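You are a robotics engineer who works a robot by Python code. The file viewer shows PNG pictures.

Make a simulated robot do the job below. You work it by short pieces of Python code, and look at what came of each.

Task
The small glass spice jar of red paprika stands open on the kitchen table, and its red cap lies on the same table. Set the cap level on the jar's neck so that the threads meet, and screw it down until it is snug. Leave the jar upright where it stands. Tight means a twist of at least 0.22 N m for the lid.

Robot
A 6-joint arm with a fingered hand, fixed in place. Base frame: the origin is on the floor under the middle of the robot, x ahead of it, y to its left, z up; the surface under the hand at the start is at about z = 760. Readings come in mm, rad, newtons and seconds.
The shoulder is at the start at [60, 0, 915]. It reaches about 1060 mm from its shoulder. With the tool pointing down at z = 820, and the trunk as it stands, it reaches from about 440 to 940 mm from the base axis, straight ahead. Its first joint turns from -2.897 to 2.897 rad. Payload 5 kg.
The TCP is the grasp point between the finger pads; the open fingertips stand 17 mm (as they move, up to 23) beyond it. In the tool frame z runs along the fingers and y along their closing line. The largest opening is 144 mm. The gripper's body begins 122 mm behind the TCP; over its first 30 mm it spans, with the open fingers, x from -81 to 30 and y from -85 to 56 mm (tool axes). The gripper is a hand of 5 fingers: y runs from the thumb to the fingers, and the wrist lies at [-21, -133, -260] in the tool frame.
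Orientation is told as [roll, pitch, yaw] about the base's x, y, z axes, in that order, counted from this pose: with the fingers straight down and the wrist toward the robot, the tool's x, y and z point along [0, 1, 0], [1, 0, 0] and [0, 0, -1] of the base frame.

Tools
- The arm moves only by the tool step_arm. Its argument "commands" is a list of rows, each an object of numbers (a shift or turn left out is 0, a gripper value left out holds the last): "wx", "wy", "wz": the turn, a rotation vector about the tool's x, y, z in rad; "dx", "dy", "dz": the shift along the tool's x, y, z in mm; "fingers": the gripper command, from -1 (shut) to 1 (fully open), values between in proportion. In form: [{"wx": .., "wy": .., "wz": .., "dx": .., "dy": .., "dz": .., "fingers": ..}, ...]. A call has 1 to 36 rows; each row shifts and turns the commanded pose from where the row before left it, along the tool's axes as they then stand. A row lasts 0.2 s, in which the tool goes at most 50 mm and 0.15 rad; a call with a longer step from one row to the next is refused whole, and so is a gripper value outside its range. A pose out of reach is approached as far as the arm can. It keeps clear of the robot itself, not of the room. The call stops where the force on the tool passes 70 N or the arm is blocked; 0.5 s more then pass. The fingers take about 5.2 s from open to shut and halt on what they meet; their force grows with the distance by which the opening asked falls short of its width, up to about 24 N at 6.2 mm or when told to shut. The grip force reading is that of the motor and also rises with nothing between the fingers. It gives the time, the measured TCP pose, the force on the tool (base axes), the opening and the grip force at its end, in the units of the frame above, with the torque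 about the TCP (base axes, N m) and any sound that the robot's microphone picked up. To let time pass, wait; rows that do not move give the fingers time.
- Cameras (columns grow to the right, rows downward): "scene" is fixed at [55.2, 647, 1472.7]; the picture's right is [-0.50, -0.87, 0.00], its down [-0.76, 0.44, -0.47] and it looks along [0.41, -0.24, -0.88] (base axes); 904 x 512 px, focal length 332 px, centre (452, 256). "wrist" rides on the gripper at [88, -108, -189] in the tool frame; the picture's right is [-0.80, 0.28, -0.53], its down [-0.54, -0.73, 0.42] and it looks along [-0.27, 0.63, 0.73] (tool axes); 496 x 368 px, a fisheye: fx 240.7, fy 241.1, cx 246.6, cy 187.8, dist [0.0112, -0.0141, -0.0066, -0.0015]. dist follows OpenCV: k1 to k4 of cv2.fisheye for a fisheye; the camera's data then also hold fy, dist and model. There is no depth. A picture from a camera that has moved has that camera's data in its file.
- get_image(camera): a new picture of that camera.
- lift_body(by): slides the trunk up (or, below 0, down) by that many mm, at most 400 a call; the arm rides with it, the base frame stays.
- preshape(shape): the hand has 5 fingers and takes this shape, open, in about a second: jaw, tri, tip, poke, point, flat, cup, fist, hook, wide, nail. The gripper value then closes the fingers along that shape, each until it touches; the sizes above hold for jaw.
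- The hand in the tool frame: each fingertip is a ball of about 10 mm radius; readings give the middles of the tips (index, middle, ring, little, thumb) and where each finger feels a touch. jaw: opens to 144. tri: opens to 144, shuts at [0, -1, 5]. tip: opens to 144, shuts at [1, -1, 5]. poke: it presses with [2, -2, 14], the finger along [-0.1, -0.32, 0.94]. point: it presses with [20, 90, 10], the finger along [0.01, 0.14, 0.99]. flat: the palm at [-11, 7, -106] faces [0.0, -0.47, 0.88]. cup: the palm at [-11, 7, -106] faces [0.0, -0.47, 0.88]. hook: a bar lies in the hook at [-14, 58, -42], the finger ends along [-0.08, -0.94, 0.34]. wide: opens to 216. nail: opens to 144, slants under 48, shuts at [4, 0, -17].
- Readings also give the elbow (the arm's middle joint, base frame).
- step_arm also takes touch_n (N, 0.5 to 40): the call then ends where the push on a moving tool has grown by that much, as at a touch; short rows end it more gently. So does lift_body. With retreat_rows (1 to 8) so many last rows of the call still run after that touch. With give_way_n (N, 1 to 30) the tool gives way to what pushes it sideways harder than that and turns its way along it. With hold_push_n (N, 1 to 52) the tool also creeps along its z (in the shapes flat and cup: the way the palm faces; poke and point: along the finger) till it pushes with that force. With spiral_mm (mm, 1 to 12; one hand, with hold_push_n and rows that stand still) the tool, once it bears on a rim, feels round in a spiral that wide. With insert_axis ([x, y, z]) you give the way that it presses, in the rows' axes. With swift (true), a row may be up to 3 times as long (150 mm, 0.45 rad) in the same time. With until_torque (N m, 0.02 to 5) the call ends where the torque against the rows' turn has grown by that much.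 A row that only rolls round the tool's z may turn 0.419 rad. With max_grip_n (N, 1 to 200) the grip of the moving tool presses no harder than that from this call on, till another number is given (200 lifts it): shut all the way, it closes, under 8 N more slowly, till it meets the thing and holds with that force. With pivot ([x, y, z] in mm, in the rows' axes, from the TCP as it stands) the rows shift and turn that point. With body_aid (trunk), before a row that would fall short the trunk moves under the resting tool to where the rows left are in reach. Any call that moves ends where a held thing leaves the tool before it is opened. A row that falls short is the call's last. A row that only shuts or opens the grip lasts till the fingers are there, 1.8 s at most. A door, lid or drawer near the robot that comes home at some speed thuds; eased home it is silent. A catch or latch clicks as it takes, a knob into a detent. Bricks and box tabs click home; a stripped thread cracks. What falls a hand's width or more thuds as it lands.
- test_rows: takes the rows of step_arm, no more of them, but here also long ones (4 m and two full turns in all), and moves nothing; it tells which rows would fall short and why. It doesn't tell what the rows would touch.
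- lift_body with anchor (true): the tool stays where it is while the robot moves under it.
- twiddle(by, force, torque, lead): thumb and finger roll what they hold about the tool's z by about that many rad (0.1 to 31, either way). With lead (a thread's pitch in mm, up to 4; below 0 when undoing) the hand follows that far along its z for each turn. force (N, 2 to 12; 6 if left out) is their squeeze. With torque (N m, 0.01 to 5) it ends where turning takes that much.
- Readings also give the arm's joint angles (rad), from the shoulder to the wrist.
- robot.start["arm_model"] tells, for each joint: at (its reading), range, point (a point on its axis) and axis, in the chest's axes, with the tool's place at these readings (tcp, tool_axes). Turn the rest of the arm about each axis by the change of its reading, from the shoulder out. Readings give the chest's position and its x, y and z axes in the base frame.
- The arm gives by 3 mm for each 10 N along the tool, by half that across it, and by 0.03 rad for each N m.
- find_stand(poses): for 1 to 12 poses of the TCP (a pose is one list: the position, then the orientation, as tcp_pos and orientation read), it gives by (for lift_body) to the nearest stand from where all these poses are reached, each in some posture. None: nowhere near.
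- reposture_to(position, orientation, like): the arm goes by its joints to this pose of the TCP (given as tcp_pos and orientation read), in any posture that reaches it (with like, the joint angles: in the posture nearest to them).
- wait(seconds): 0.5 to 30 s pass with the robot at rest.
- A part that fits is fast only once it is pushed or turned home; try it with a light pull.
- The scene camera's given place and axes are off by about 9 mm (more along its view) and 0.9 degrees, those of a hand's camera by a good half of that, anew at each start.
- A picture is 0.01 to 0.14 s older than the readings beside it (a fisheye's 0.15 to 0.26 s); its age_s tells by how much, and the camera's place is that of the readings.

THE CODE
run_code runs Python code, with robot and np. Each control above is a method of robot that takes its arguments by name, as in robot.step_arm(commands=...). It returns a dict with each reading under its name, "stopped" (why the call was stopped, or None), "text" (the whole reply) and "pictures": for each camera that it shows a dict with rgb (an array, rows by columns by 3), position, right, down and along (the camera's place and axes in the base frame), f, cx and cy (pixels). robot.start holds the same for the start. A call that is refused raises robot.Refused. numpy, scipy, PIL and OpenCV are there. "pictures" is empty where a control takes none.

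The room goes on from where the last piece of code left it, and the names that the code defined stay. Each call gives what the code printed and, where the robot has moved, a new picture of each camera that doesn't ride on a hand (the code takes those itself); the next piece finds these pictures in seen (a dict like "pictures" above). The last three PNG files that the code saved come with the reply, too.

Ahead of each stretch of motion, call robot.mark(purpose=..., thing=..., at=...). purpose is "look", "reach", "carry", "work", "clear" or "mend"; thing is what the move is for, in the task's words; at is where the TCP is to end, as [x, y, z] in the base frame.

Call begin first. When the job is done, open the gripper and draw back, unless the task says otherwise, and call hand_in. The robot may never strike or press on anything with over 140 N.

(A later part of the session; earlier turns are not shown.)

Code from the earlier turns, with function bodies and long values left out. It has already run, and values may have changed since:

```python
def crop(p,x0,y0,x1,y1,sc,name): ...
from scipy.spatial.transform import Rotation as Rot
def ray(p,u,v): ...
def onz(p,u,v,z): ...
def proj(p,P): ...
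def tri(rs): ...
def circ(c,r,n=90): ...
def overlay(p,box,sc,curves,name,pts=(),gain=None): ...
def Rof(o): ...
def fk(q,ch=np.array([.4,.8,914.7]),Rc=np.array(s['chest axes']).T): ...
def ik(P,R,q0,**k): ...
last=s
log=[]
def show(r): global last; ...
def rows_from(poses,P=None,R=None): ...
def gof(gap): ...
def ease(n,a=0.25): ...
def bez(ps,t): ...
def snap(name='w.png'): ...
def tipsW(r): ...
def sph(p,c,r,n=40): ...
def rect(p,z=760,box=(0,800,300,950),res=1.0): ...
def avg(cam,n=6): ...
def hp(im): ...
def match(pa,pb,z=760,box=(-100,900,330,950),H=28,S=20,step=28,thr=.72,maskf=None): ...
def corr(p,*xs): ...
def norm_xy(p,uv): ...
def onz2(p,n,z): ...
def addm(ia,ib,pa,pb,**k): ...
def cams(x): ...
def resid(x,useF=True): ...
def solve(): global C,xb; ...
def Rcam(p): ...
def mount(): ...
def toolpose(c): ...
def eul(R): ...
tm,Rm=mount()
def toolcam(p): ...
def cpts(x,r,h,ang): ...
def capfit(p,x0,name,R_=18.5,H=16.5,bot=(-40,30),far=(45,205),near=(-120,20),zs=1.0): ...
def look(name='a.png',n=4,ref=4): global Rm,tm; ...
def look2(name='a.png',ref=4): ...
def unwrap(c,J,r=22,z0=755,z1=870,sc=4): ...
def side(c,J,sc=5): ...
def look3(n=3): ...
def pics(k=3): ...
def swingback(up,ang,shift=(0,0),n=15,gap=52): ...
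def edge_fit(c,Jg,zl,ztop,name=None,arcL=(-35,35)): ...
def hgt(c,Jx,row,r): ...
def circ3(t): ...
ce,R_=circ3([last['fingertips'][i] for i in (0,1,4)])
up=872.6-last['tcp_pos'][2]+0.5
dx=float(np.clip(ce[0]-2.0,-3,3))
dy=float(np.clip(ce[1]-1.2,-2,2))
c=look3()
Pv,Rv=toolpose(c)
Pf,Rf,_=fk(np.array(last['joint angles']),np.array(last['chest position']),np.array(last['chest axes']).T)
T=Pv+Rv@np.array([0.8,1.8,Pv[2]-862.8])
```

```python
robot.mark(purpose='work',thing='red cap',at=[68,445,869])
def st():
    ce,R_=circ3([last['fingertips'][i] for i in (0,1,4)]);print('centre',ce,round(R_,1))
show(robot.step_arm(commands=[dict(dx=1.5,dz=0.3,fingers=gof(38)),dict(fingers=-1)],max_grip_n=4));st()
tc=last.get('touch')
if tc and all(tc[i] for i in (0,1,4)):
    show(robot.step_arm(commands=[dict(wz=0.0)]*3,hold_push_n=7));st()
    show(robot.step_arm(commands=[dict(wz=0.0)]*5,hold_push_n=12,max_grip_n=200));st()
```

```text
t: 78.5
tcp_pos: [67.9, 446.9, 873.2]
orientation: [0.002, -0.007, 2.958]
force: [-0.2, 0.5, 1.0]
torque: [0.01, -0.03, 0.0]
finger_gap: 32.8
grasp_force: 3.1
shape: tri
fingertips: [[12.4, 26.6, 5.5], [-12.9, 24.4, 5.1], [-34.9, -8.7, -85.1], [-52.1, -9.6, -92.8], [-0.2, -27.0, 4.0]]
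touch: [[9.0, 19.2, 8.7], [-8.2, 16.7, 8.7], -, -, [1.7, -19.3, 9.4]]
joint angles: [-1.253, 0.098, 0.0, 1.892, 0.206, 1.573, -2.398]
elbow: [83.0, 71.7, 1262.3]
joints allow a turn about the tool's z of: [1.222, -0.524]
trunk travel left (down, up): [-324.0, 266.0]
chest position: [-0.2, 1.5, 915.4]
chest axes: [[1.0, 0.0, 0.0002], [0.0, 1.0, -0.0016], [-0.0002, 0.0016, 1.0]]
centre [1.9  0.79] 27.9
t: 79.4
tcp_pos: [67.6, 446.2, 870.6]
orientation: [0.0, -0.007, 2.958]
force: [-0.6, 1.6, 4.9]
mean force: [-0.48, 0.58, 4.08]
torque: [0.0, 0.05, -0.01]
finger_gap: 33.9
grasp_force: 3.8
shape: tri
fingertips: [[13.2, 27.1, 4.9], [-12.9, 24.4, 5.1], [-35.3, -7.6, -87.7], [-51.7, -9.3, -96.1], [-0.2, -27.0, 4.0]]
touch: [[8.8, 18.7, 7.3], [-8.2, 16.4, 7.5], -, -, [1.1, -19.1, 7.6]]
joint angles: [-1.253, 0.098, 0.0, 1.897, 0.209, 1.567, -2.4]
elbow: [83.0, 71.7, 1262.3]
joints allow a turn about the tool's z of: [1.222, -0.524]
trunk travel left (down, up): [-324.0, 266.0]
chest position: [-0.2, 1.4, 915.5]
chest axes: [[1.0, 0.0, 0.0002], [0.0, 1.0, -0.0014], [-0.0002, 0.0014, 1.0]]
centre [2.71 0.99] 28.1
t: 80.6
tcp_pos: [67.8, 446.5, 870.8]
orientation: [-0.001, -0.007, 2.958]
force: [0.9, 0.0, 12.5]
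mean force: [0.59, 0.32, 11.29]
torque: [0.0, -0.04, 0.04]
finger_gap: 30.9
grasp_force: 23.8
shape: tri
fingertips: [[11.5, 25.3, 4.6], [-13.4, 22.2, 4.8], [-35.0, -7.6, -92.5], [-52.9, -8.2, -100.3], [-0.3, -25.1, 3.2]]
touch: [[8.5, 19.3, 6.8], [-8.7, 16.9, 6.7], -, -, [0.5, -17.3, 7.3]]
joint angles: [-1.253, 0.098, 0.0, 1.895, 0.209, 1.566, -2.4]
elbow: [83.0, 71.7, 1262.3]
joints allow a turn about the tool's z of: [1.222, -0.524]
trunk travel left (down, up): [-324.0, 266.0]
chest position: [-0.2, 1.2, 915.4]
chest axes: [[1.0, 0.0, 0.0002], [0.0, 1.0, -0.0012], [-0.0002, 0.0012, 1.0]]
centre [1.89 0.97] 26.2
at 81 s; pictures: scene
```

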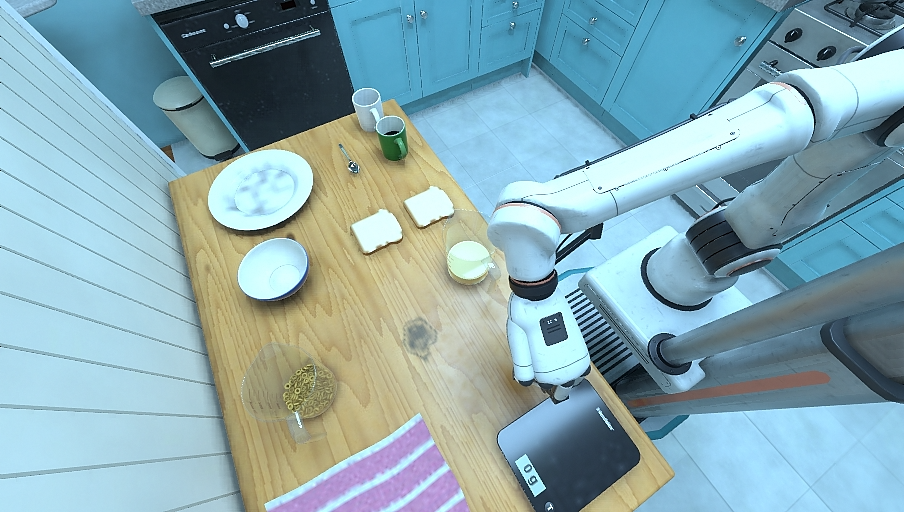

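```python
rows=[dict(wz=0.0)]*2+[dict(wz=0.03)]+[dict(wz=0.07)]*4
show(robot.step_arm(commands=rows,hold_push_n=41,pivot=[1.0,1.0,0],until_torque=0.42));st()
c=look3();Pv,Rv=toolpose(c);J2=Pv+Rv@np.array([0.5,1.5,0]);pics(2)
```

```text
t: 82.4
tcp_pos: [67.0, 447.1, 865.1]
orientation: [-0.002, -0.007, 2.65]
force: [0.8, -1.7, 36.4]
torque: [-0.04, -0.15, 0.09]
finger_gap: 34.5
grasp_force: 24.4
shape: tri
fingertips: [[13.3, 24.7, 4.8], [-13.1, 22.7, 3.6], [-35.8, -6.7, -93.1], [-52.9, -8.2, -100.3], [-6.1, -24.3, 2.5]]
touch: [[11.2, 19.1, 4.5], [-9.5, 15.8, 3.9], -, -, [-2.6, -17.9, 3.9]]
joint angles: [-1.243, -0.003, 0.0, 2.028, 0.36, 1.318, -2.108]
elbow: [71.8, 38.2, 1269.5]
joints allow a turn about the tool's z of: [0.873, -0.873]
trunk travel left (down, up): [-324.0, 266.0]
chest position: [-0.1, 0.3, 915.6]
chest axes: [[1.0, 0.0002, 0.0005], [-0.0002, 1.0, 0.0002], [-0.0005, -0.0002, 1.0]]
centre [1.83 0.9 ] 26.4
vis [ 68.27 446.54 864.98] [ -0.14  -0.39 151.68]
at 82 s; pictures: scene, b.png, c.png
```

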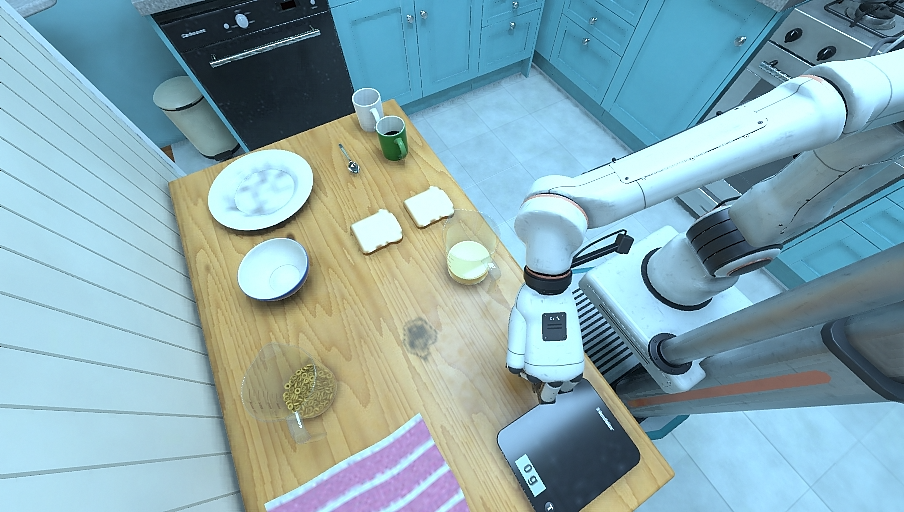

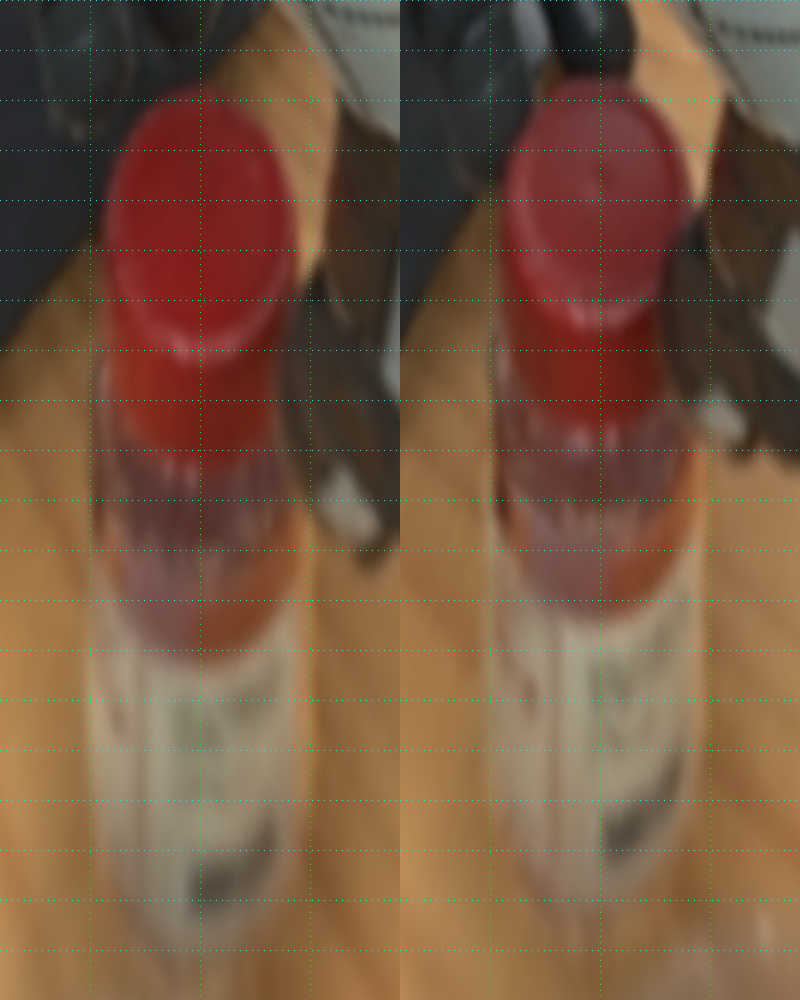

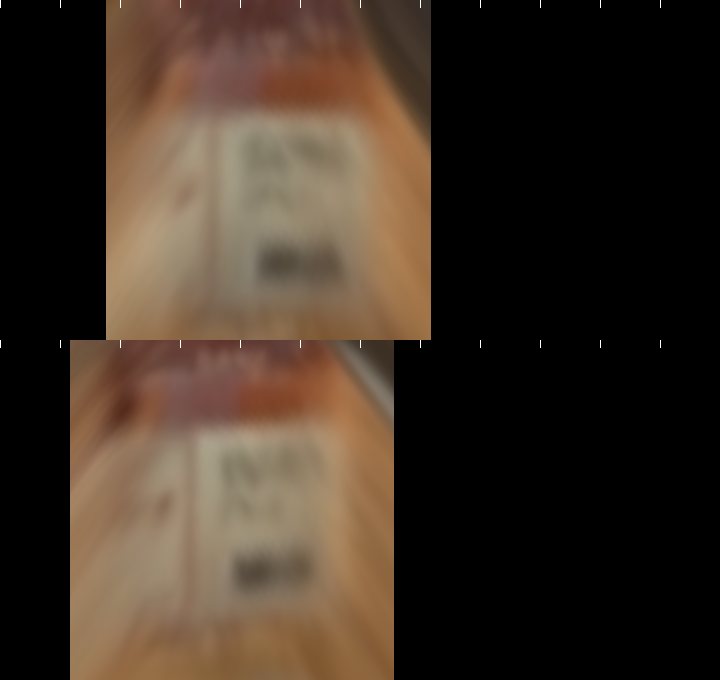

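```python
robot.mark(purpose='mend',thing='red cap',at=[68,446,874.3])
rows=[dict(wz=w_) for w_ in (-.02,-.03,-.04,-.05,-.05,-.03)]
show(robot.step_arm(commands=rows,hold_push_n=1.5,pivot=[1.0,1.0,0]));st()
ce,R_=circ3([last['fingertips'][i] for i in (0,1,4)])
up=874.3-last['tcp_pos'][2]+0.3*max(0,last['force'][2]-1.5)
show(robot.step_arm(commands=[dict(fingers=gof(41))]+[dict(dz=-up*k) for k in (.5,.5)]))
c=look3();pics(2)
Pv,Rv=toolpose(c)
Pf,Rf,_=fk(np.array(last['joint angles']),np.array(last['chest position']),np.array(last['chest axes']).T);print('fk',Pf)
T=Pv+Rv@np.array([0.0,1.8,Pv[2]-862.8])
overlay(c,(168,193,278,293),10,[circ(T,18.5),circ(T-[0,0,17],18.5),circ([T[0],T[1],760],22),circ([T[0],T[1],816.9],22)],'a.png')
```

```text
t: 84.1
tcp_pos: [67.3, 444.7, 868.9]
orientation: [0.001, -0.002, 2.866]
force: [-0.1, -1.0, 4.0]
torque: [0.02, -0.03, -0.04]
finger_gap: 30.2
grasp_force: 23.8
shape: tri
fingertips: [[13.1, 27.2, 6.0], [-13.0, 23.1, 4.7], [-35.8, -6.7, -93.1], [-52.9, -8.2, -100.3], [-2.1, -25.5, 2.7]]
touch: [[10.1, 20.0, 5.2], [-8.5, 16.8, 5.2], -, -, [-0.4, -17.8, 5.1]]
joint angles: [-1.25, 0.065, 0.0, 1.937, 0.255, 1.491, -2.309]
elbow: [81.3, 57.8, 1267.9]
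joints allow a turn about the tool's z of: [1.047, -0.698]
trunk travel left (down, up): [-324.0, 266.0]
chest position: [-0.3, 1.2, 915.9]
chest axes: [[1.0, 0.0, 0.0002], [0.0, 1.0, -0.0014], [-0.0002, 0.0014, 1.0]]
centre [3.79 1.34] 27.5
t: 86.0
tcp_pos: [66.9, 446.8, 873.7]
orientation: [-0.001, -0.003, 2.866]
force: [0.0, -0.1, -0.2]
torque: [-0.02, -0.01, -0.01]
finger_gap: 42.6
grasp_force: 0.0
shape: tri
fingertips: [[12.5, 29.4, 6.3], [-12.2, 29.7, 4.8], [-34.6, -10.1, -81.8], [-51.8, -11.5, -89.7], [-1.1, -31.9, 3.4]]
joint angles: [-1.251, 0.058, 0.0, 1.932, 0.25, 1.501, -2.304]
elbow: [80.5, 55.7, 1264.1]
joints allow a turn about the tool's z of: [1.047, -0.698]
trunk travel left (down, up): [-324.0, 266.0]
chest position: [-0.3, 1.3, 915.9]
chest axes: [[1.0, 0.0, 0.0002], [0.0, 1.0, -0.0016], [-0.0002, 0.0016, 1.0]]
vis [ 68.31 444.61 874.55] [ -0.18  -0.08 163.99]
fk [ 66.13 444.37 875.87]
at 86 s; pictures: scene, b.png, c.png, a.png
```

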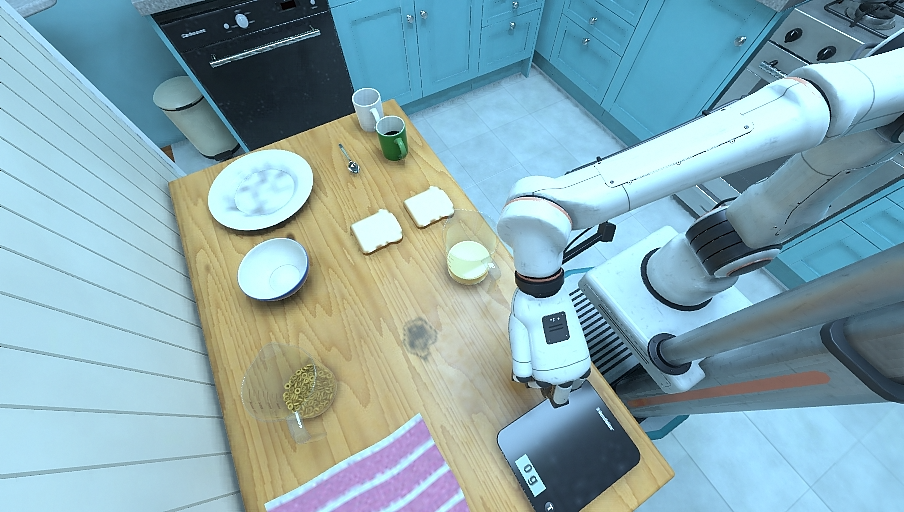

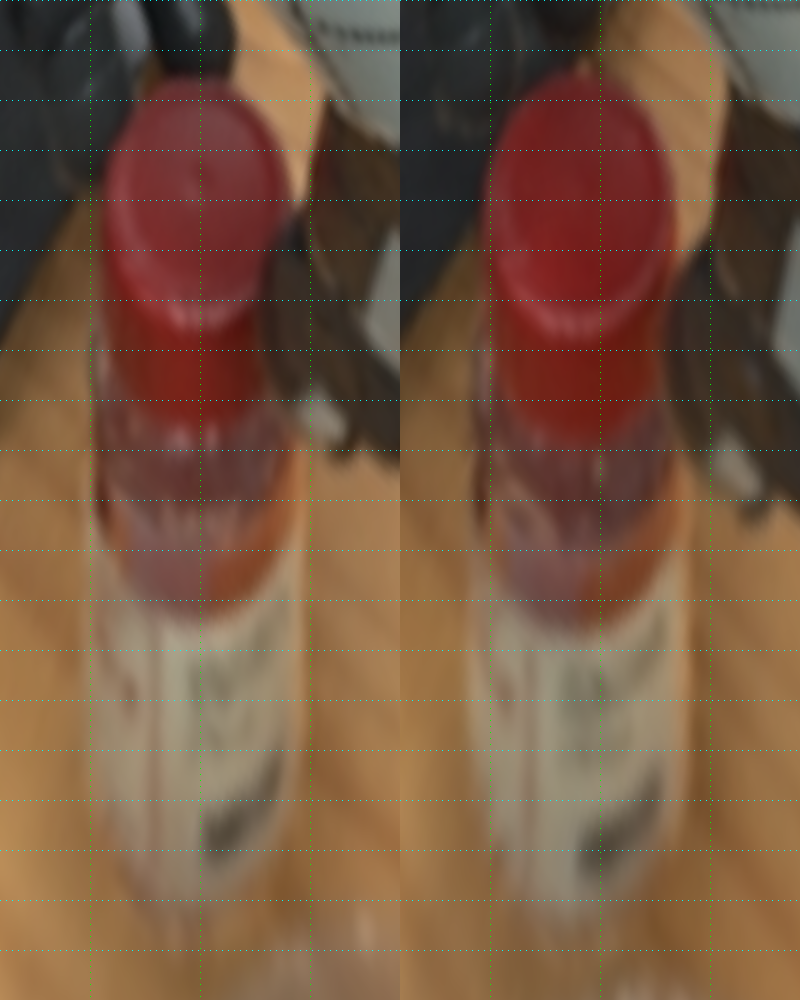

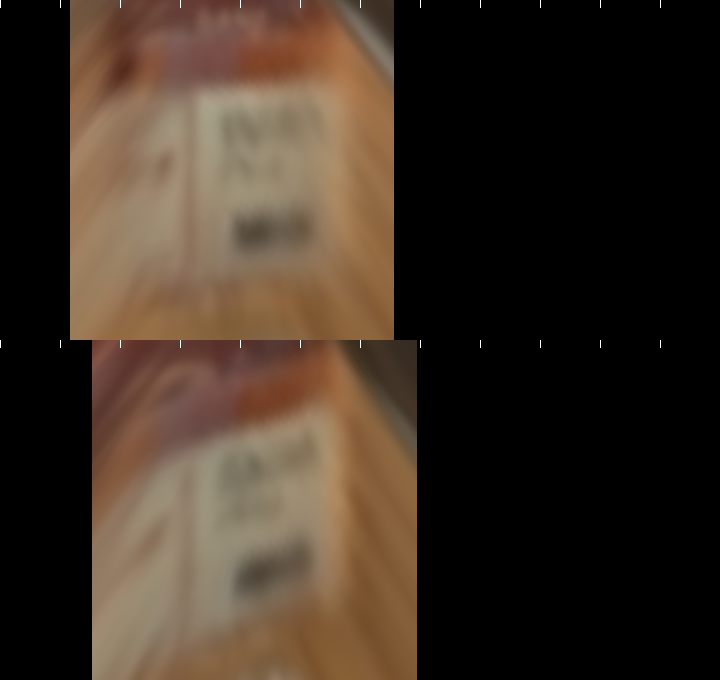

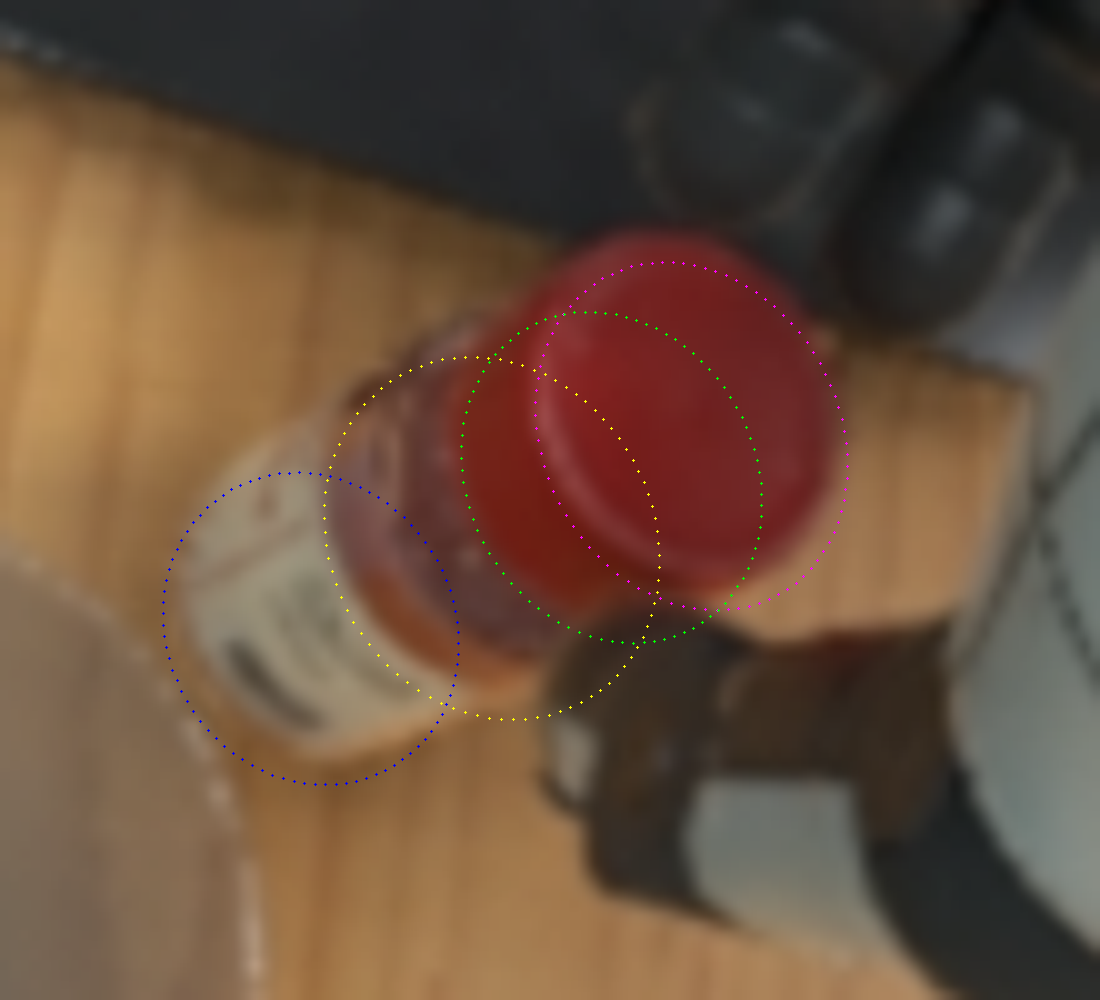

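```python
robot.mark(purpose='work',thing='red cap',at=[65,444,870])
show(robot.step_arm(commands=[dict(dx=2.2,dy=2.2,dz=-0.3),dict(dz=0.0),dict(fingers=-1)],max_grip_n=4));st()
tc=last.get('touch')
if tc and all(tc[i] for i in (0,1,4)) and min(tc[i][2] for i in (0,1,4))>9:
    show(robot.step_arm(commands=[dict(wz=0.0)]*3,hold_push_n=9));st()
```

```text
t: 87.8
tcp_pos: [64.6, 444.4, 874.6]
orientation: [0.001, -0.003, 2.864]
force: [1.0, 0.1, 2.8]
mean force: [0.11, 0.02, 0.82]
torque: [0.01, -0.02, -0.01]
finger_gap: 27.3
grasp_force: 3.9
shape: tri
fingertips: [[12.4, 24.6, 6.3], [-12.0, 22.8, 6.3], [-35.5, -8.7, -84.8], [-51.6, -11.2, -92.5], [-1.2, -24.8, 4.4]]
touch: [[10.3, 19.1, 12.0], [-7.9, 18.4, 12.5], -, -, [0.0, -18.0, 11.4]]
joint angles: [-1.255, 0.052, 0.0, 1.936, 0.251, 1.499, -2.299]
elbow: [78.1, 55.1, 1267.0]
joints allow a turn about the tool's z of: [1.047, -0.698]
trunk travel left (down, up): [-324.0, 266.0]
chest position: [-0.3, 1.3, 915.9]
chest axes: [[1.0, 0.0, 0.0002], [0.0, 1.0, -0.0015], [-0.0002, 0.0015, 1.0]]
centre [1.88 0.92] 25.9
t: 88.5
tcp_pos: [63.9, 444.0, 873.6]
orientation: [-0.002, -0.005, 2.863]
force: [0.0, 0.4, 7.6]
mean force: [0.78, 0.72, 6.25]
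torque: [-0.02, 0.02, -0.03]
finger_gap: 26.3
grasp_force: 3.7
shape: tri
fingertips: [[12.1, 24.2, 6.2], [-12.4, 22.8, 5.4], [-36.8, -8.3, -88.4], [-52.1, -10.5, -95.7], [-1.2, -24.8, 4.4]]
touch: [[10.1, 19.3, 10.9], [-7.1, 18.4, 10.5], -, -, [0.1, -19.8, 11.0]]
joint angles: [-1.255, 0.052, 0.0, 1.939, 0.255, 1.497, -2.3]
elbow: [78.1, 55.1, 1267.0]
joints allow a turn about the tool's z of: [1.047, -0.698]
trunk travel left (down, up): [-324.0, 266.0]
chest position: [-0.3, 1.1, 916.0]
chest axes: [[1.0, 0.0, 0.0002], [0.0, 1.0, -0.0013], [-0.0002, 0.0013, 1.0]]
centre [1.14 0.87] 25.8
at 89 s; pictures: scene
```

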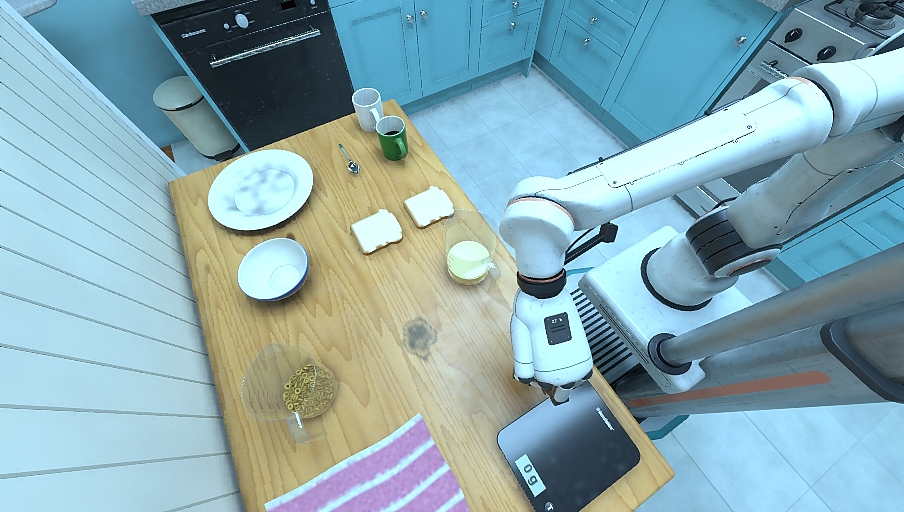

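```python
for gN,pN in ((10,17),(17,29),(200,42)):
    show(robot.step_arm(commands=[dict(wz=0.0)]*3,hold_push_n=pN,max_grip_n=gN));st()
    if last['grasp_force']<0.85*min(gN,24): break
```

```text
t: 89.3
tcp_pos: [63.1, 444.9, 874.1]
orientation: [-0.002, -0.005, 2.861]
force: [0.8, -1.1, 17.9]
mean force: [0.8, -0.21, 14.39]
torque: [-0.1, -0.09, -0.02]
finger_gap: 26.2
grasp_force: 5.0
shape: tri
fingertips: [[12.1, 24.2, 6.2], [-12.4, 22.8, 5.4], [-34.7, -8.0, -87.2], [-52.2, -10.2, -94.8], [0.5, -25.5, 4.5]]
touch: [[10.0, 18.2, 10.1], [-7.8, 18.7, 11.1], -, -, [-1.2, -18.9, 9.8]]
joint angles: [-1.255, 0.054, 0.0, 1.939, 0.257, 1.494, -2.299]
elbow: [78.8, 58.1, 1267.3]
joints allow a turn about the tool's z of: [1.047, -0.698]
trunk travel left (down, up): [-324.0, 266.0]
chest position: [-0.3, 0.7, 916.1]
chest axes: [[1.0, 0.0, 0.0002], [0.0, 1.0, -0.0009], [-0.0002, 0.0009, 1.0]]
centre [1.16 0.55] 26.1
at 89 s; pictures: scene
```

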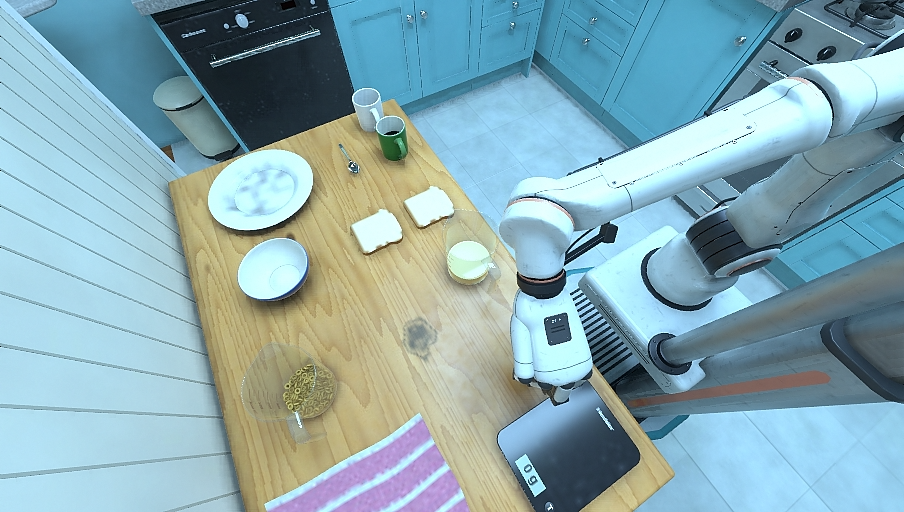

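```python
npalm=np.array([0,-0.47,0.88]);npalm/=np.linalg.norm(npalm);ppalm=np.array([-11,7,-106.])
tilt=np.arctan2(0.47,0.88)
Rt=Rot.from_rotvec([-tilt,0,0]).as_matrix();print(Rt@npalm)
def palmpose(psi,P):
    R=Rof([0,0,np.radians(psi)])@Rt;return np.array(P)-R@ppalm,R
Jc=np.array([63.5,443.5,862])
for dzt in (0,-150,-300,130,260):
    ch=np.array([0,1,915.+dzt]);qm=np.array(last['joint angles'])
    qm,e=ik(Jc+[0,0,100],Rof([0,0,np.radians(150)]),qm,ch=ch)
    q=qm
    for psi in (200,180,160,140,120,100,85,70,55,40):
        P,R=palmpose(psi,Jc);q,e=ik(P,R,q,ch=ch);pts=fk(q,ch)[2]
        print(dzt,psi,q,round(e,1),'elbow',pts[3].round(),'wrist',pts[5].round(),'cam',(P+R@tm).round())
for psis in ((85,60),(100,75),(70,45),(50,25),(200,175),(230,205),(140,115)):
    ps=[]
    for psi in psis:
        P,R=palmpose(psi,Jc);ps.append([float(v) for v in np.r_[P,eul(R)]])
    print(psis,robot.find_stand(poses=ps)['text'])
```

```text
[ 0. -0.  1.]
0 200 [-1.29  0.53  0.    1.77  0.15  1.95 -3.  ] 52.8 elbow [ 119.  204. 1201.] wrist [212. 523. 958.] cam [233. 404. 880.]
0 180 [-1.17  0.46  0.    1.94  0.42  1.79 -3.  ] 10.5 elbow [ 135.  176. 1215.] wrist [254. 458. 939.] cam [209. 349. 880.]
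0 160 [-1.11  0.34  0.    2.16  0.77  1.54 -2.92] 0.0 elbow [ 128.  137. 1236.] wrist [252. 386. 932.] cam [168. 304. 880.]
0 140 [-1.11  0.19  0.    2.37  1.16  1.27 -2.85] 0.0 elbow [ 107.   96. 1255.] wrist [221. 325. 932.] cam [114. 277. 880.]
0 120 [-1.19  0.06  0.    2.56  1.67  1.01 -2.87] 0.0 elbow [  82.   55. 1266.] wrist [171. 279. 932.] cam [ 54. 270. 880.]
0 100 [-1.36 -0.    0.    2.57  2.24  0.68 -2.87] 32.2 elbow [  68.   38. 1269.] wrist [122. 289. 947.] cam [ -5. 284. 880.]
0 85 [-1.45 -0.06  0.    2.57  2.74  0.48 -3.  ] 50.0 elbow [  62.   17. 1271.] wrist [ 95. 291. 964.] cam [-44. 307. 880.]
0 70 [-1.4  -0.06  0.    2.57  2.86  0.46 -3.  ] 86.3 elbow [  63.   18. 1271.] wrist [109. 289. 963.] cam [-76. 339. 880.]
0 55 [-1.32 -0.07  0.    2.57  2.86  0.41 -2.89] 136.1 elbow [  63.   13. 1271.] wrist [132. 283. 967.] cam [-98. 379. 880.]
0 40 [-1.26 -0.18  0.    2.57  2.86  0.16 -2.63] 185.9 elbow [  52.  -25. 1270.] wrist [ 148.  271. 1000.] cam [-109.  423.  880.]
-150 200 [-1.27  0.32  0.    1.69  0.02  2.26 -3.  ] 45.8 elbow [ 103.  142. 1089.] wrist [216. 513. 950.] cam [233. 404. 880.]
-150 180 [-1.16  0.23  0.    1.85  0.29  2.07 -2.91] 0.0 elbow [ 108.  110. 1100.] wrist [260. 454. 932.] cam [209. 349. 880.]
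-150 160 [-1.11  0.07  0.    2.06  0.62  1.72 -2.65] 0.0 elbow [  87.   56. 1116.] wrist [252. 386. 932.] cam [168. 304. 880.]
-150 140 [-1.11 -0.12  0.    2.26  0.92  1.36 -2.42] 0.0 elbow [  58.   -3. 1121.] wrist [221. 325. 932.] cam [114. 277. 880.]
-150 120 [-1.19 -0.31  0.    2.43  1.24  0.93 -2.18] 0.0 elbow [  34.  -65. 1114.] wrist [171. 279. 932.] cam [ 54. 270. 880.]
-150 100 [-1.38 -0.45  0.    2.54  1.64  0.38 -2.  ] 0.0 elbow [  37. -118. 1100.] wrist [108. 252. 932.] cam [ -5. 284. 880.]
-150 85 [-1.58 -0.49  0.    2.56  0.95 -0.13 -0.84] 0.0 elbow [  61. -131. 1096.] wrist [ 57. 247. 932.] cam [-44. 307. 880.]
-150 70 [-1.78 -0.44  0.    2.53  1.68 -0.58 -1.12] 0.0 elbow [  83. -112. 1102.] wrist [  6. 255. 932.] cam [-76. 339. 880.]
-150 55 [-1.92 -0.32  0.    2.45  1.95 -0.99 -0.94] 0.0 elbow [  86.  -71. 1113.] wrist [-41. 277. 932.] cam [-98. 379. 880.]
-150 40 [-2.   -0.19  0.    2.33  2.19 -1.32 -0.75] 0.0 elbow [  71.  -25. 1120.] wrist [-80. 309. 932.] cam [-109.  423.  880.]
-300 200 [-1.27  0.22  0.    1.47 -0.11  2.61 -3.  ] 50.3 elbow [ 94. 109. 952.] wrist [217. 502. 942.] cam [233. 404. 880.]
-300 180 [-1.16  0.13  0.    1.6   0.16  2.38 -2.8 ] 0.0 elbow [ 94.  78. 961.] wrist [260. 454. 932.] cam [209. 349. 880.]
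-300 160 [-1.11 -0.05  0.    1.81  0.49  1.94 -2.42] 0.0 elbow [ 69.  19. 971.] wrist [252. 386. 932.] cam [168. 304. 880.]
-300 140 [-1.11 -0.24  0.    2.    0.72  1.52 -2.09] 0.0 elbow [ 39. -43. 968.] wrist [221. 325. 932.] cam [114. 277. 880.]
-300 120 [-1.19 -0.43  0.    2.15  0.85  1.06 -1.7 ] 0.0 elbow [  18. -104.  953.] wrist [171. 279. 932.] cam [ 54. 270. 880.]
-300 100 [-1.38 -0.56  0.    2.24  0.63  0.56 -1.01] 0.0 elbow [  30. -153.  935.] wrist [108. 252. 932.] cam [ -5. 284. 880.]
-300 85 [-1.58 -0.59  0.    2.26 -0.36  0.41  0.18] 0.0 elbow [  62. -165.  931.] wrist [ 57. 247. 932.] cam [-44. 307. 880.]
-300 70 [-1.78 -0.55  0.    2.23 -1.15  0.72  0.93] 0.0 elbow [  91. -148.  938.] wrist [  6. 255. 932.] cam [-76. 339. 880.]
-300 55 [-1.92 -0.45  0.    2.16 -1.44  1.12  1.13] 0.0 elbow [ 100. -110.  951.] wrist [-41. 277. 932.] cam [-98. 379. 880.]
-300 40 [-2.   -0.31  0.    2.06 -1.6   1.49  1.19] 0.0 elbow [ 89. -65. 964.] wrist [-80. 309. 932.] cam [-109.  423.  880.]
130 200 [-1.3   0.79  0.    1.71  0.23  1.74 -3.  ] 63.5 elbow [ 133.  268. 1268.] wrist [206. 535. 962.] cam [233. 404. 880.]
130 180 [-1.2   0.72  0.    1.88  0.51  1.58 -3.  ] 36.0 elbow [ 155.  245. 1285.] wrist [243. 474. 954.] cam [209. 349. 880.]
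130 160 [-1.14  0.63  0.    2.08  0.86  1.39 -3.  ] 26.7 elbow [ 160.  219. 1307.] wrist [246. 407. 951.] cam [168. 304. 880.]
130 140 [-1.14  0.53  0.    2.26  1.26  1.21 -3.  ] 32.2 elbow [ 149.  193. 1331.] wrist [223. 353. 958.] cam [114. 277. 880.]
130 120 [-1.19  0.42  0.    2.42  1.7   1.04 -3.  ] 45.9 elbow [ 126.  167. 1352.] wrist [184. 316. 972.] cam [ 54. 270. 880.]
130 100 [-1.29  0.32  0.    2.52  2.19  0.89 -3.  ] 64.9 elbow [ 101.  144. 1368.] wrist [144. 296. 988.] cam [ -5. 284. 880.]
130 85 [-1.35  0.28  0.    2.56  2.51  0.8  -3.  ] 83.9 elbow [  89.  133. 1374.] wrist [124. 288. 994.] cam [-44. 307. 880.]
130 70 [-1.39  0.29  0.    2.57  2.8   0.78 -3.  ] 107.3 elbow [  84.  138. 1372.] wrist [111. 287. 989.] cam [-76. 339. 880.]
130 55 [-1.35  0.38  0.    2.57  2.86  0.92 -3.  ] 137.7 elbow [  96.  165. 1359.] wrist [121. 279. 963.] cam [-98. 379. 880.]
130 40 [-1.3   0.51  0.    2.57  2.86  1.12 -3.  ] 179.1 elbow [ 115.  200. 1334.] wrist [132. 263. 927.] cam [-109.  423.  880.]
260 200 [-1.31  1.1   0.    1.53  0.27  1.61 -3.  ] 73.5 elbow [ 144.  322. 1301.] wrist [203. 548. 962.] cam [233. 404. 880.]
260 180 [-1.22  1.05  0.    1.68  0.56  1.47 -3.  ] 56.4 elbow [ 171.  307. 1318.] wrist [239. 496. 958.] cam [209. 349. 880.]
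260 160 [-1.17  0.98  0.    1.85  0.88  1.31 -3.  ] 57.0 elbow [ 183.  290. 1340.] wrist [247. 441. 961.] cam [168. 304. 880.]
260 140 [-1.16  0.91  0.    2.01  1.25  1.17 -3.  ] 70.7 elbow [ 181.  277. 1363.] wrist [234. 397. 972.] cam [114. 277. 880.]
260 120 [-1.19  0.82  0.    2.15  1.65  1.05 -3.  ] 90.3 elbow [ 166.  265. 1387.] wrist [207. 366. 989.] cam [ 54. 270. 880.]
260 100 [-1.26  0.75  0.    2.26  2.11  0.95 -3.  ] 110.7 elbow [ 141.  257. 1408.] wrist [ 169.  345. 1006.] cam [ -5. 284. 880.]
260 85 [-1.34  0.72  0.    2.32  2.46  0.92 -3.  ] 124.4 elbow [ 120.  255. 1416.] wrist [ 138.  333. 1011.] cam [-44. 307. 880.]
260 70 [-1.47  0.76  0.    2.39  2.86  1.05 -3.  ] 132.9 elbow [  87.  271. 1405.] wrist [ 91. 307. 994.] cam [-76. 339. 880.]
260 55 [-1.43  0.86  0.    2.43  2.86  1.28 -3.  ] 145.0 elbow [ 101.  290. 1378.] wrist [ 98. 271. 966.] cam [-98. 379. 880.]
260 40 [-1.4   0.95  0.    2.46  2.86  1.51 -3.  ] 171.3 elbow [ 112.  307. 1348.] wrist [100. 235. 942.] cam [-109.  423.  880.]
(85, 60) by: None
(100, 75) by: -200.0
(70, 45) by: None
(50, 25) by: None
(200, 175) by: 0.0
(230, 205) by: 0.0
(140, 115) by: -100.0
at 89 s; pictures: scene
```

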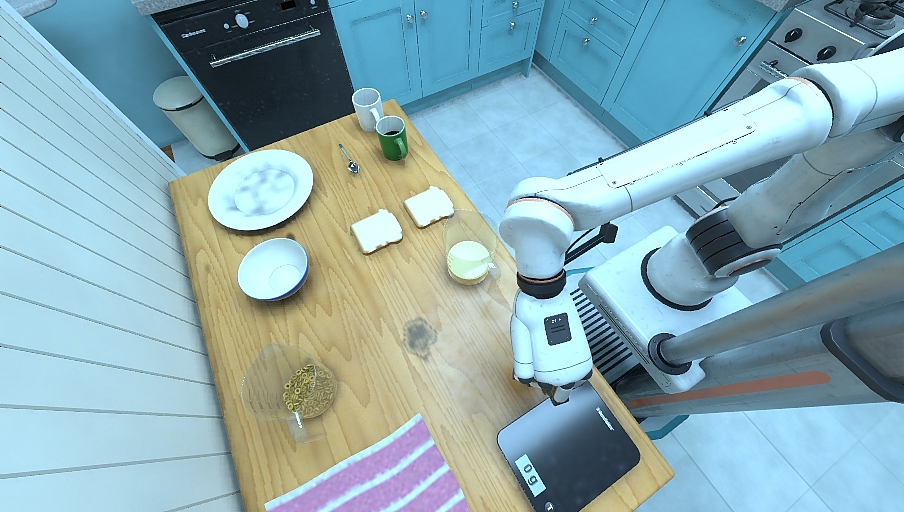

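```python
robot.mark(purpose='mend',thing='red cap',at=[64,444,872])
show(robot.step_arm(commands=[dict(wz=0.0)]*4,hold_push_n=1.0,max_grip_n=5));st()
zc=np.mean([last['touch'][i][2] for i in (0,1,4) if last['touch'][i]]);fz=last['force'][2]
down=(0.5*zc+0.5*11.7)-9.2-0.3*max(fz,0);print(zc,down)
rows=[dict(fingers=gof(39))]+[dict(wx=-0.035,dz=down/2)]*2
show(robot.step_arm(commands=rows,pivot=[0,1,9]))
c=look3();Pv,Rv=toolpose(c)
Pf,Rf,_=fk(np.array(last['joint angles']),np.array(last['chest position']),np.array(last['chest axes']).T);print('fk',Pf)
T=Pv+Rv@np.array([0.0,1.5,Pv[2]-862.8])
overlay(c,(168,193,278,293),10,[circ(T,18.5),circ(T-[0,0,17],18.5),circ([T[0],T[1],760],22),circ([T[0],T[1],816.9],22)],'a.png')
```

```text
t: 90.6
tcp_pos: [64.2, 443.7, 875.1]
orientation: [-0.002, -0.003, 2.863]
force: [-0.8, -0.6, 1.6]
mean force: [0.07, 0.08, 4.37]
torque: [-0.04, -0.01, 0.0]
finger_gap: 27.1
grasp_force: 4.3
shape: tri
fingertips: [[12.2, 22.9, 4.7], [-11.9, 22.2, 5.0], [-35.4, -7.2, -90.1], [-51.6, -8.6, -97.9], [-0.3, -22.3, 3.3]]
touch: [[9.5, 18.4, 12.0], [-6.5, 18.0, 14.2], -, -, [-0.7, -18.9, 12.2]]
joint angles: [-1.255, 0.051, 0.0, 1.936, 0.25, 1.503, -2.299]
elbow: [82.1, 56.2, 1268.8]
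joints allow a turn about the tool's z of: [1.047, -0.698]
trunk travel left (down, up): [-324.0, 266.0]
chest position: [-0.3, 1.3, 915.9]
chest axes: [[1.0, 0.0, 0.0002], [0.0, 1.0, -0.0015], [-0.0002, 0.0015, 1.0]]
centre [0.75 1.74] 24.1
12.799999999999999 2.5700000000000007
t: 92.1
tcp_pos: [64.0, 444.7, 876.6]
orientation: [-0.001, -0.071, 2.865]
force: [0.9, 0.5, 8.3]
torque: [-0.04, -0.21, -0.01]
finger_gap: 40.8
grasp_force: 0.0
shape: tri
fingertips: [[12.2, 28.5, 5.9], [-11.9, 30.6, 5.3], [-35.1, -10.0, -79.2], [-51.8, -11.1, -87.7], [0.0, -30.2, 4.3]]
touch: [-, -, -, -, [0.3, -25.6, 12.0]]
joint angles: [-1.218, 0.065, 0.0, 1.944, 0.298, 1.536, -2.372]
elbow: [83.7, 56.8, 1264.6]
joints allow a turn about the tool's z of: [1.222, -0.524]
trunk travel left (down, up): [-324.0, 266.0]
chest position: [-0.3, 1.0, 916.0]
chest axes: [[1.0, 0.0, 0.0002], [0.0, 1.0, -0.0012], [-0.0002, 0.0012, 1.0]]
vis [ 65.38 444.75 876.09] [ -0.27  -3.99 163.94]
fk [ 63.89 443.29 877.72]
at 92 s; pictures: scene, a.png
```

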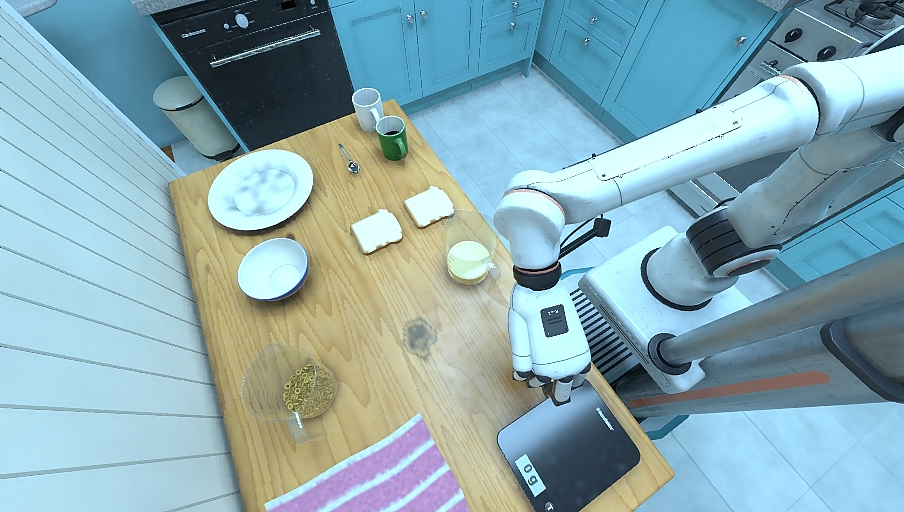

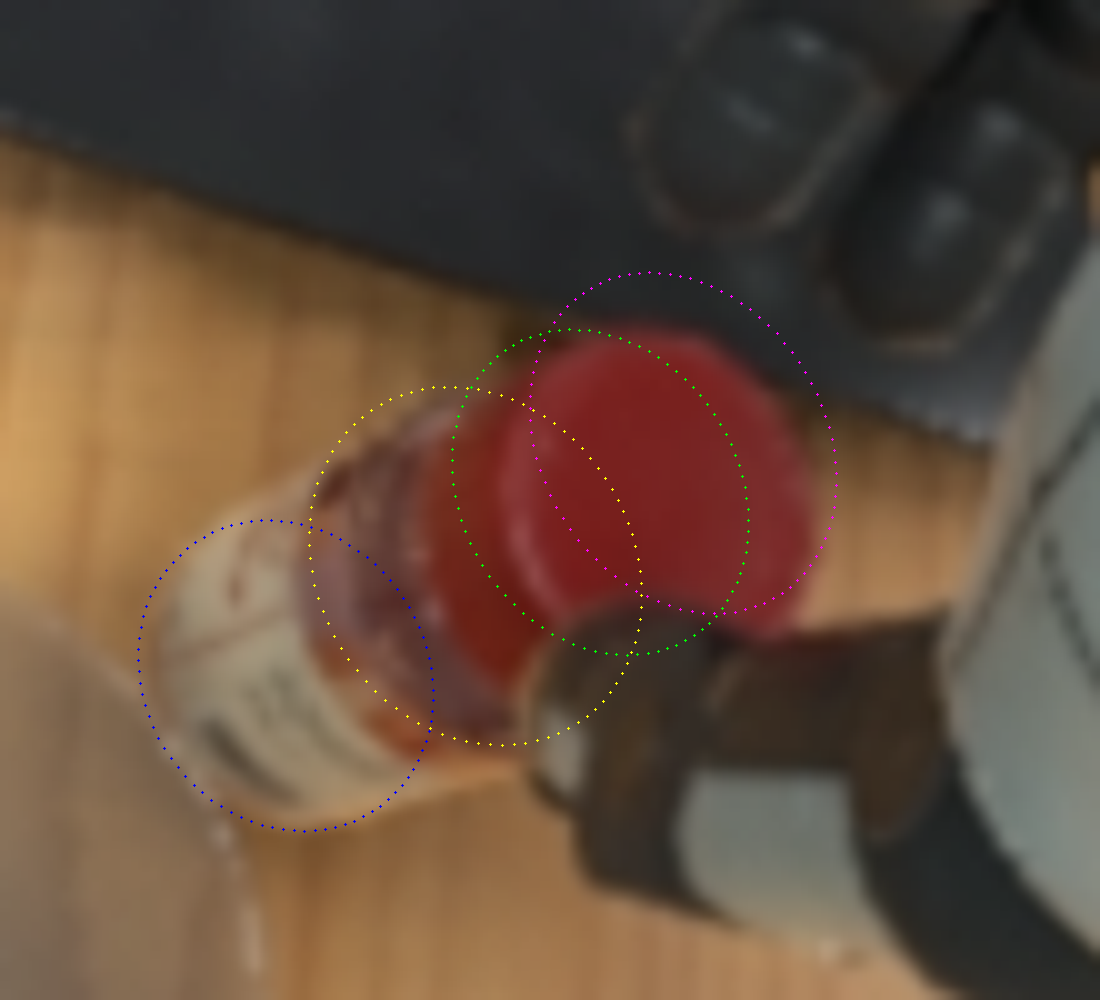

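```python
robot.mark(purpose='mend',thing='spice jar',at=[64,444,879])
P=np.array(last['tcp_pos']);R=Rof(last['orientation']);ey=R[:,1].copy();ey[2]=0;ey/=np.linalg.norm(ey);ez=np.array([0,0,1.])
poses=[(P+ey*a+ez*b,R,None) for a,b in ((2,.5),(4.5,1),(7,1.5),(8,3),(8,5),(7.5,6.5),(4,6.5),(0,6.5))]
show(robot.step_arm(commands=rows_from(poses)))
def check():
    global c,Pv,Rv
    c=look3();Pv,Rv=toolpose(c)
    Pf,Rf,_=fk(np.array(last['joint angles']),np.array(last['chest position']),np.array(last['chest axes']).T);print('fk',Pf)
    T=Pv+Rv@np.array([0.0,1.5,9.2]);T[2]=862.8
    overlay(c,(168,193,278,293),10,[circ(T,18.5),circ(T-[0,0,17],18.5),circ([T[0],T[1],760],22),circ([T[0],T[1],816.9],22)],'a.png')
    return T
T=check()
```

```text
t: 94.1
tcp_pos: [65.4, 445.1, 879.0]
orientation: [0.0, -0.075, 2.865]
force: [0.0, -0.1, -0.5]
torque: [-0.01, 0.04, 0.01]
finger_gap: 40.6
grasp_force: 0.1
shape: tri
fingertips: [[12.2, 28.5, 5.9], [-11.9, 30.6, 5.3], [-35.1, -10.0, -79.2], [-51.8, -11.1, -87.7], [0.0, -30.2, 4.3]]
joint angles: [-1.215, 0.063, 0.0, 1.941, 0.297, 1.546, -2.377]
elbow: [83.7, 56.8, 1264.6]
joints allow a turn about the tool's z of: [1.222, -0.524]
trunk travel left (down, up): [-324.0, 266.0]
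chest position: [-0.2, 1.3, 915.9]
chest axes: [[1.0, 0.0, 0.0001], [0.0, 1.0, -0.0015], [-0.0001, 0.0015, 1.0]]
vis [ 65.08 445.05 878.18] [ -0.1   -4.19 164.04]
fk [ 64.05 443.32 880.29]
at 94 s; pictures: scene, a.png
```

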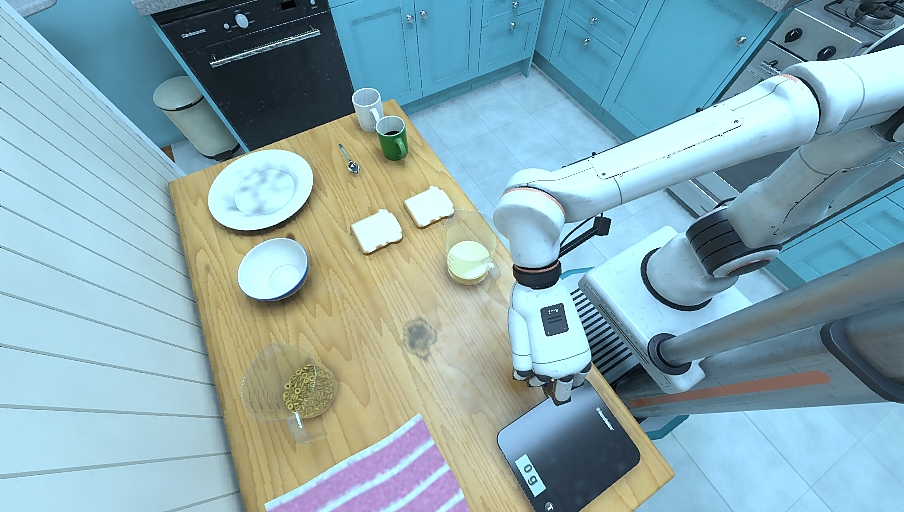

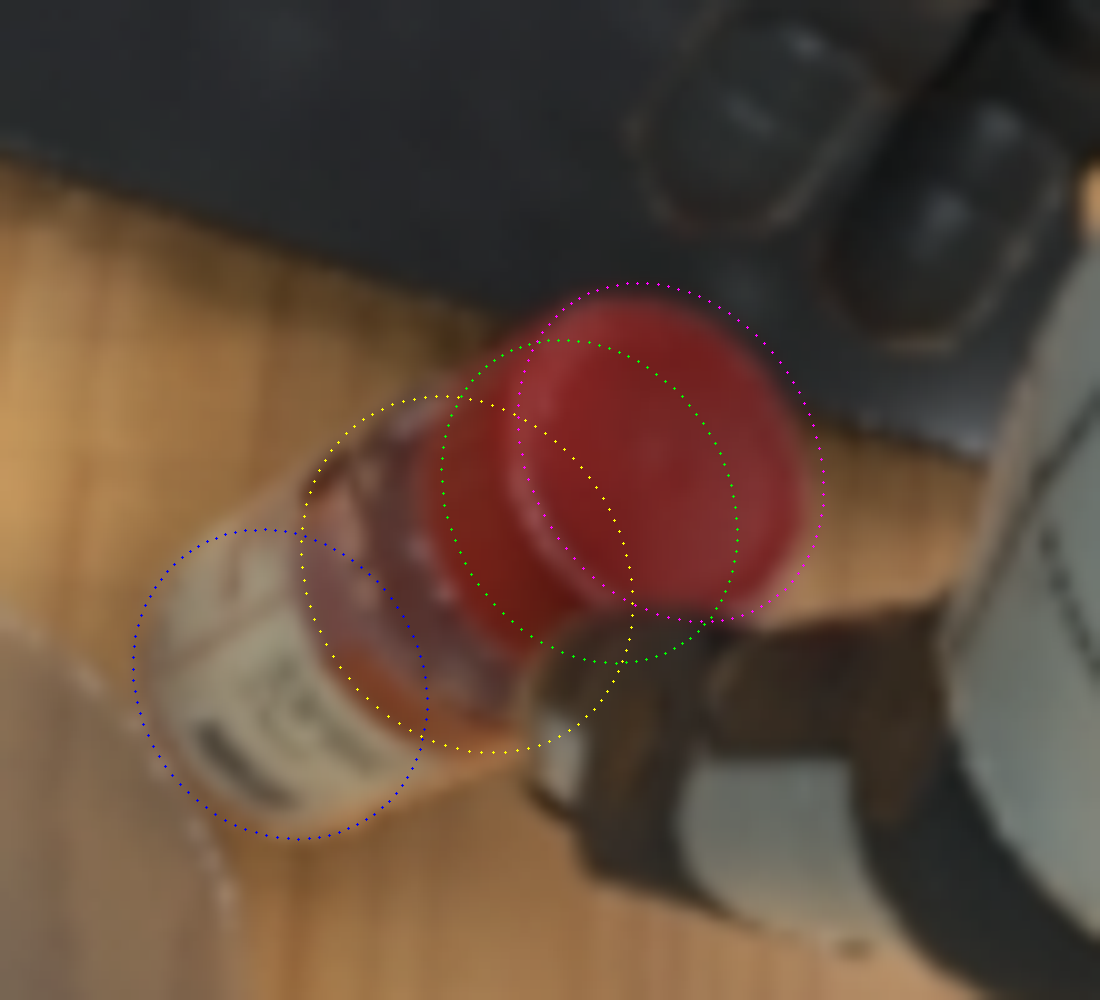

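```python
robot.mark(purpose='work',thing='red cap',at=[65,444,869])
P=np.array(last['tcp_pos']);R=Rof(last['orientation']);d=R@np.array([1.3,-1.0,0])*[1,1,0]+[0,0,-6.0]
rows=rows_from([(P+d*t,R,None) for t in (.35,.75,1)])+[dict(fingers=-1)]
show(robot.step_arm(commands=rows,max_grip_n=6));st()
```

```text
t: 96.0
tcp_pos: [66.3, 442.6, 873.8]
orientation: [0.0, -0.075, 2.865]
force: [-1.2, 0.4, 1.1]
torque: [-0.02, -0.02, 0.0]
finger_gap: 31.9
grasp_force: 4.5
shape: tri
fingertips: [[12.9, 25.1, 5.8], [-11.8, 23.8, 5.2], [-34.9, -9.8, -84.7], [-51.0, -9.8, -94.5], [0.2, -25.8, 4.3]]
touch: [[9.8, 19.5, 11.0], [-7.7, 17.8, 11.3], -, -, [-0.1, -18.2, 8.9]]
joint angles: [-1.21, 0.065, 0.0, 1.951, 0.3, 1.538, -2.384]
elbow: [82.0, 59.2, 1263.7]
joints allow a turn about the tool's z of: [1.222, -0.524]
trunk travel left (down, up): [-324.0, 266.0]
chest position: [-0.3, 1.3, 915.9]
chest axes: [[1.0, 0.0, 0.0002], [0.0, 1.0, -0.0015], [-0.0002, 0.0015, 1.0]]
centre [1.79 0.84] 26.7
at 96 s; pictures: scene
```

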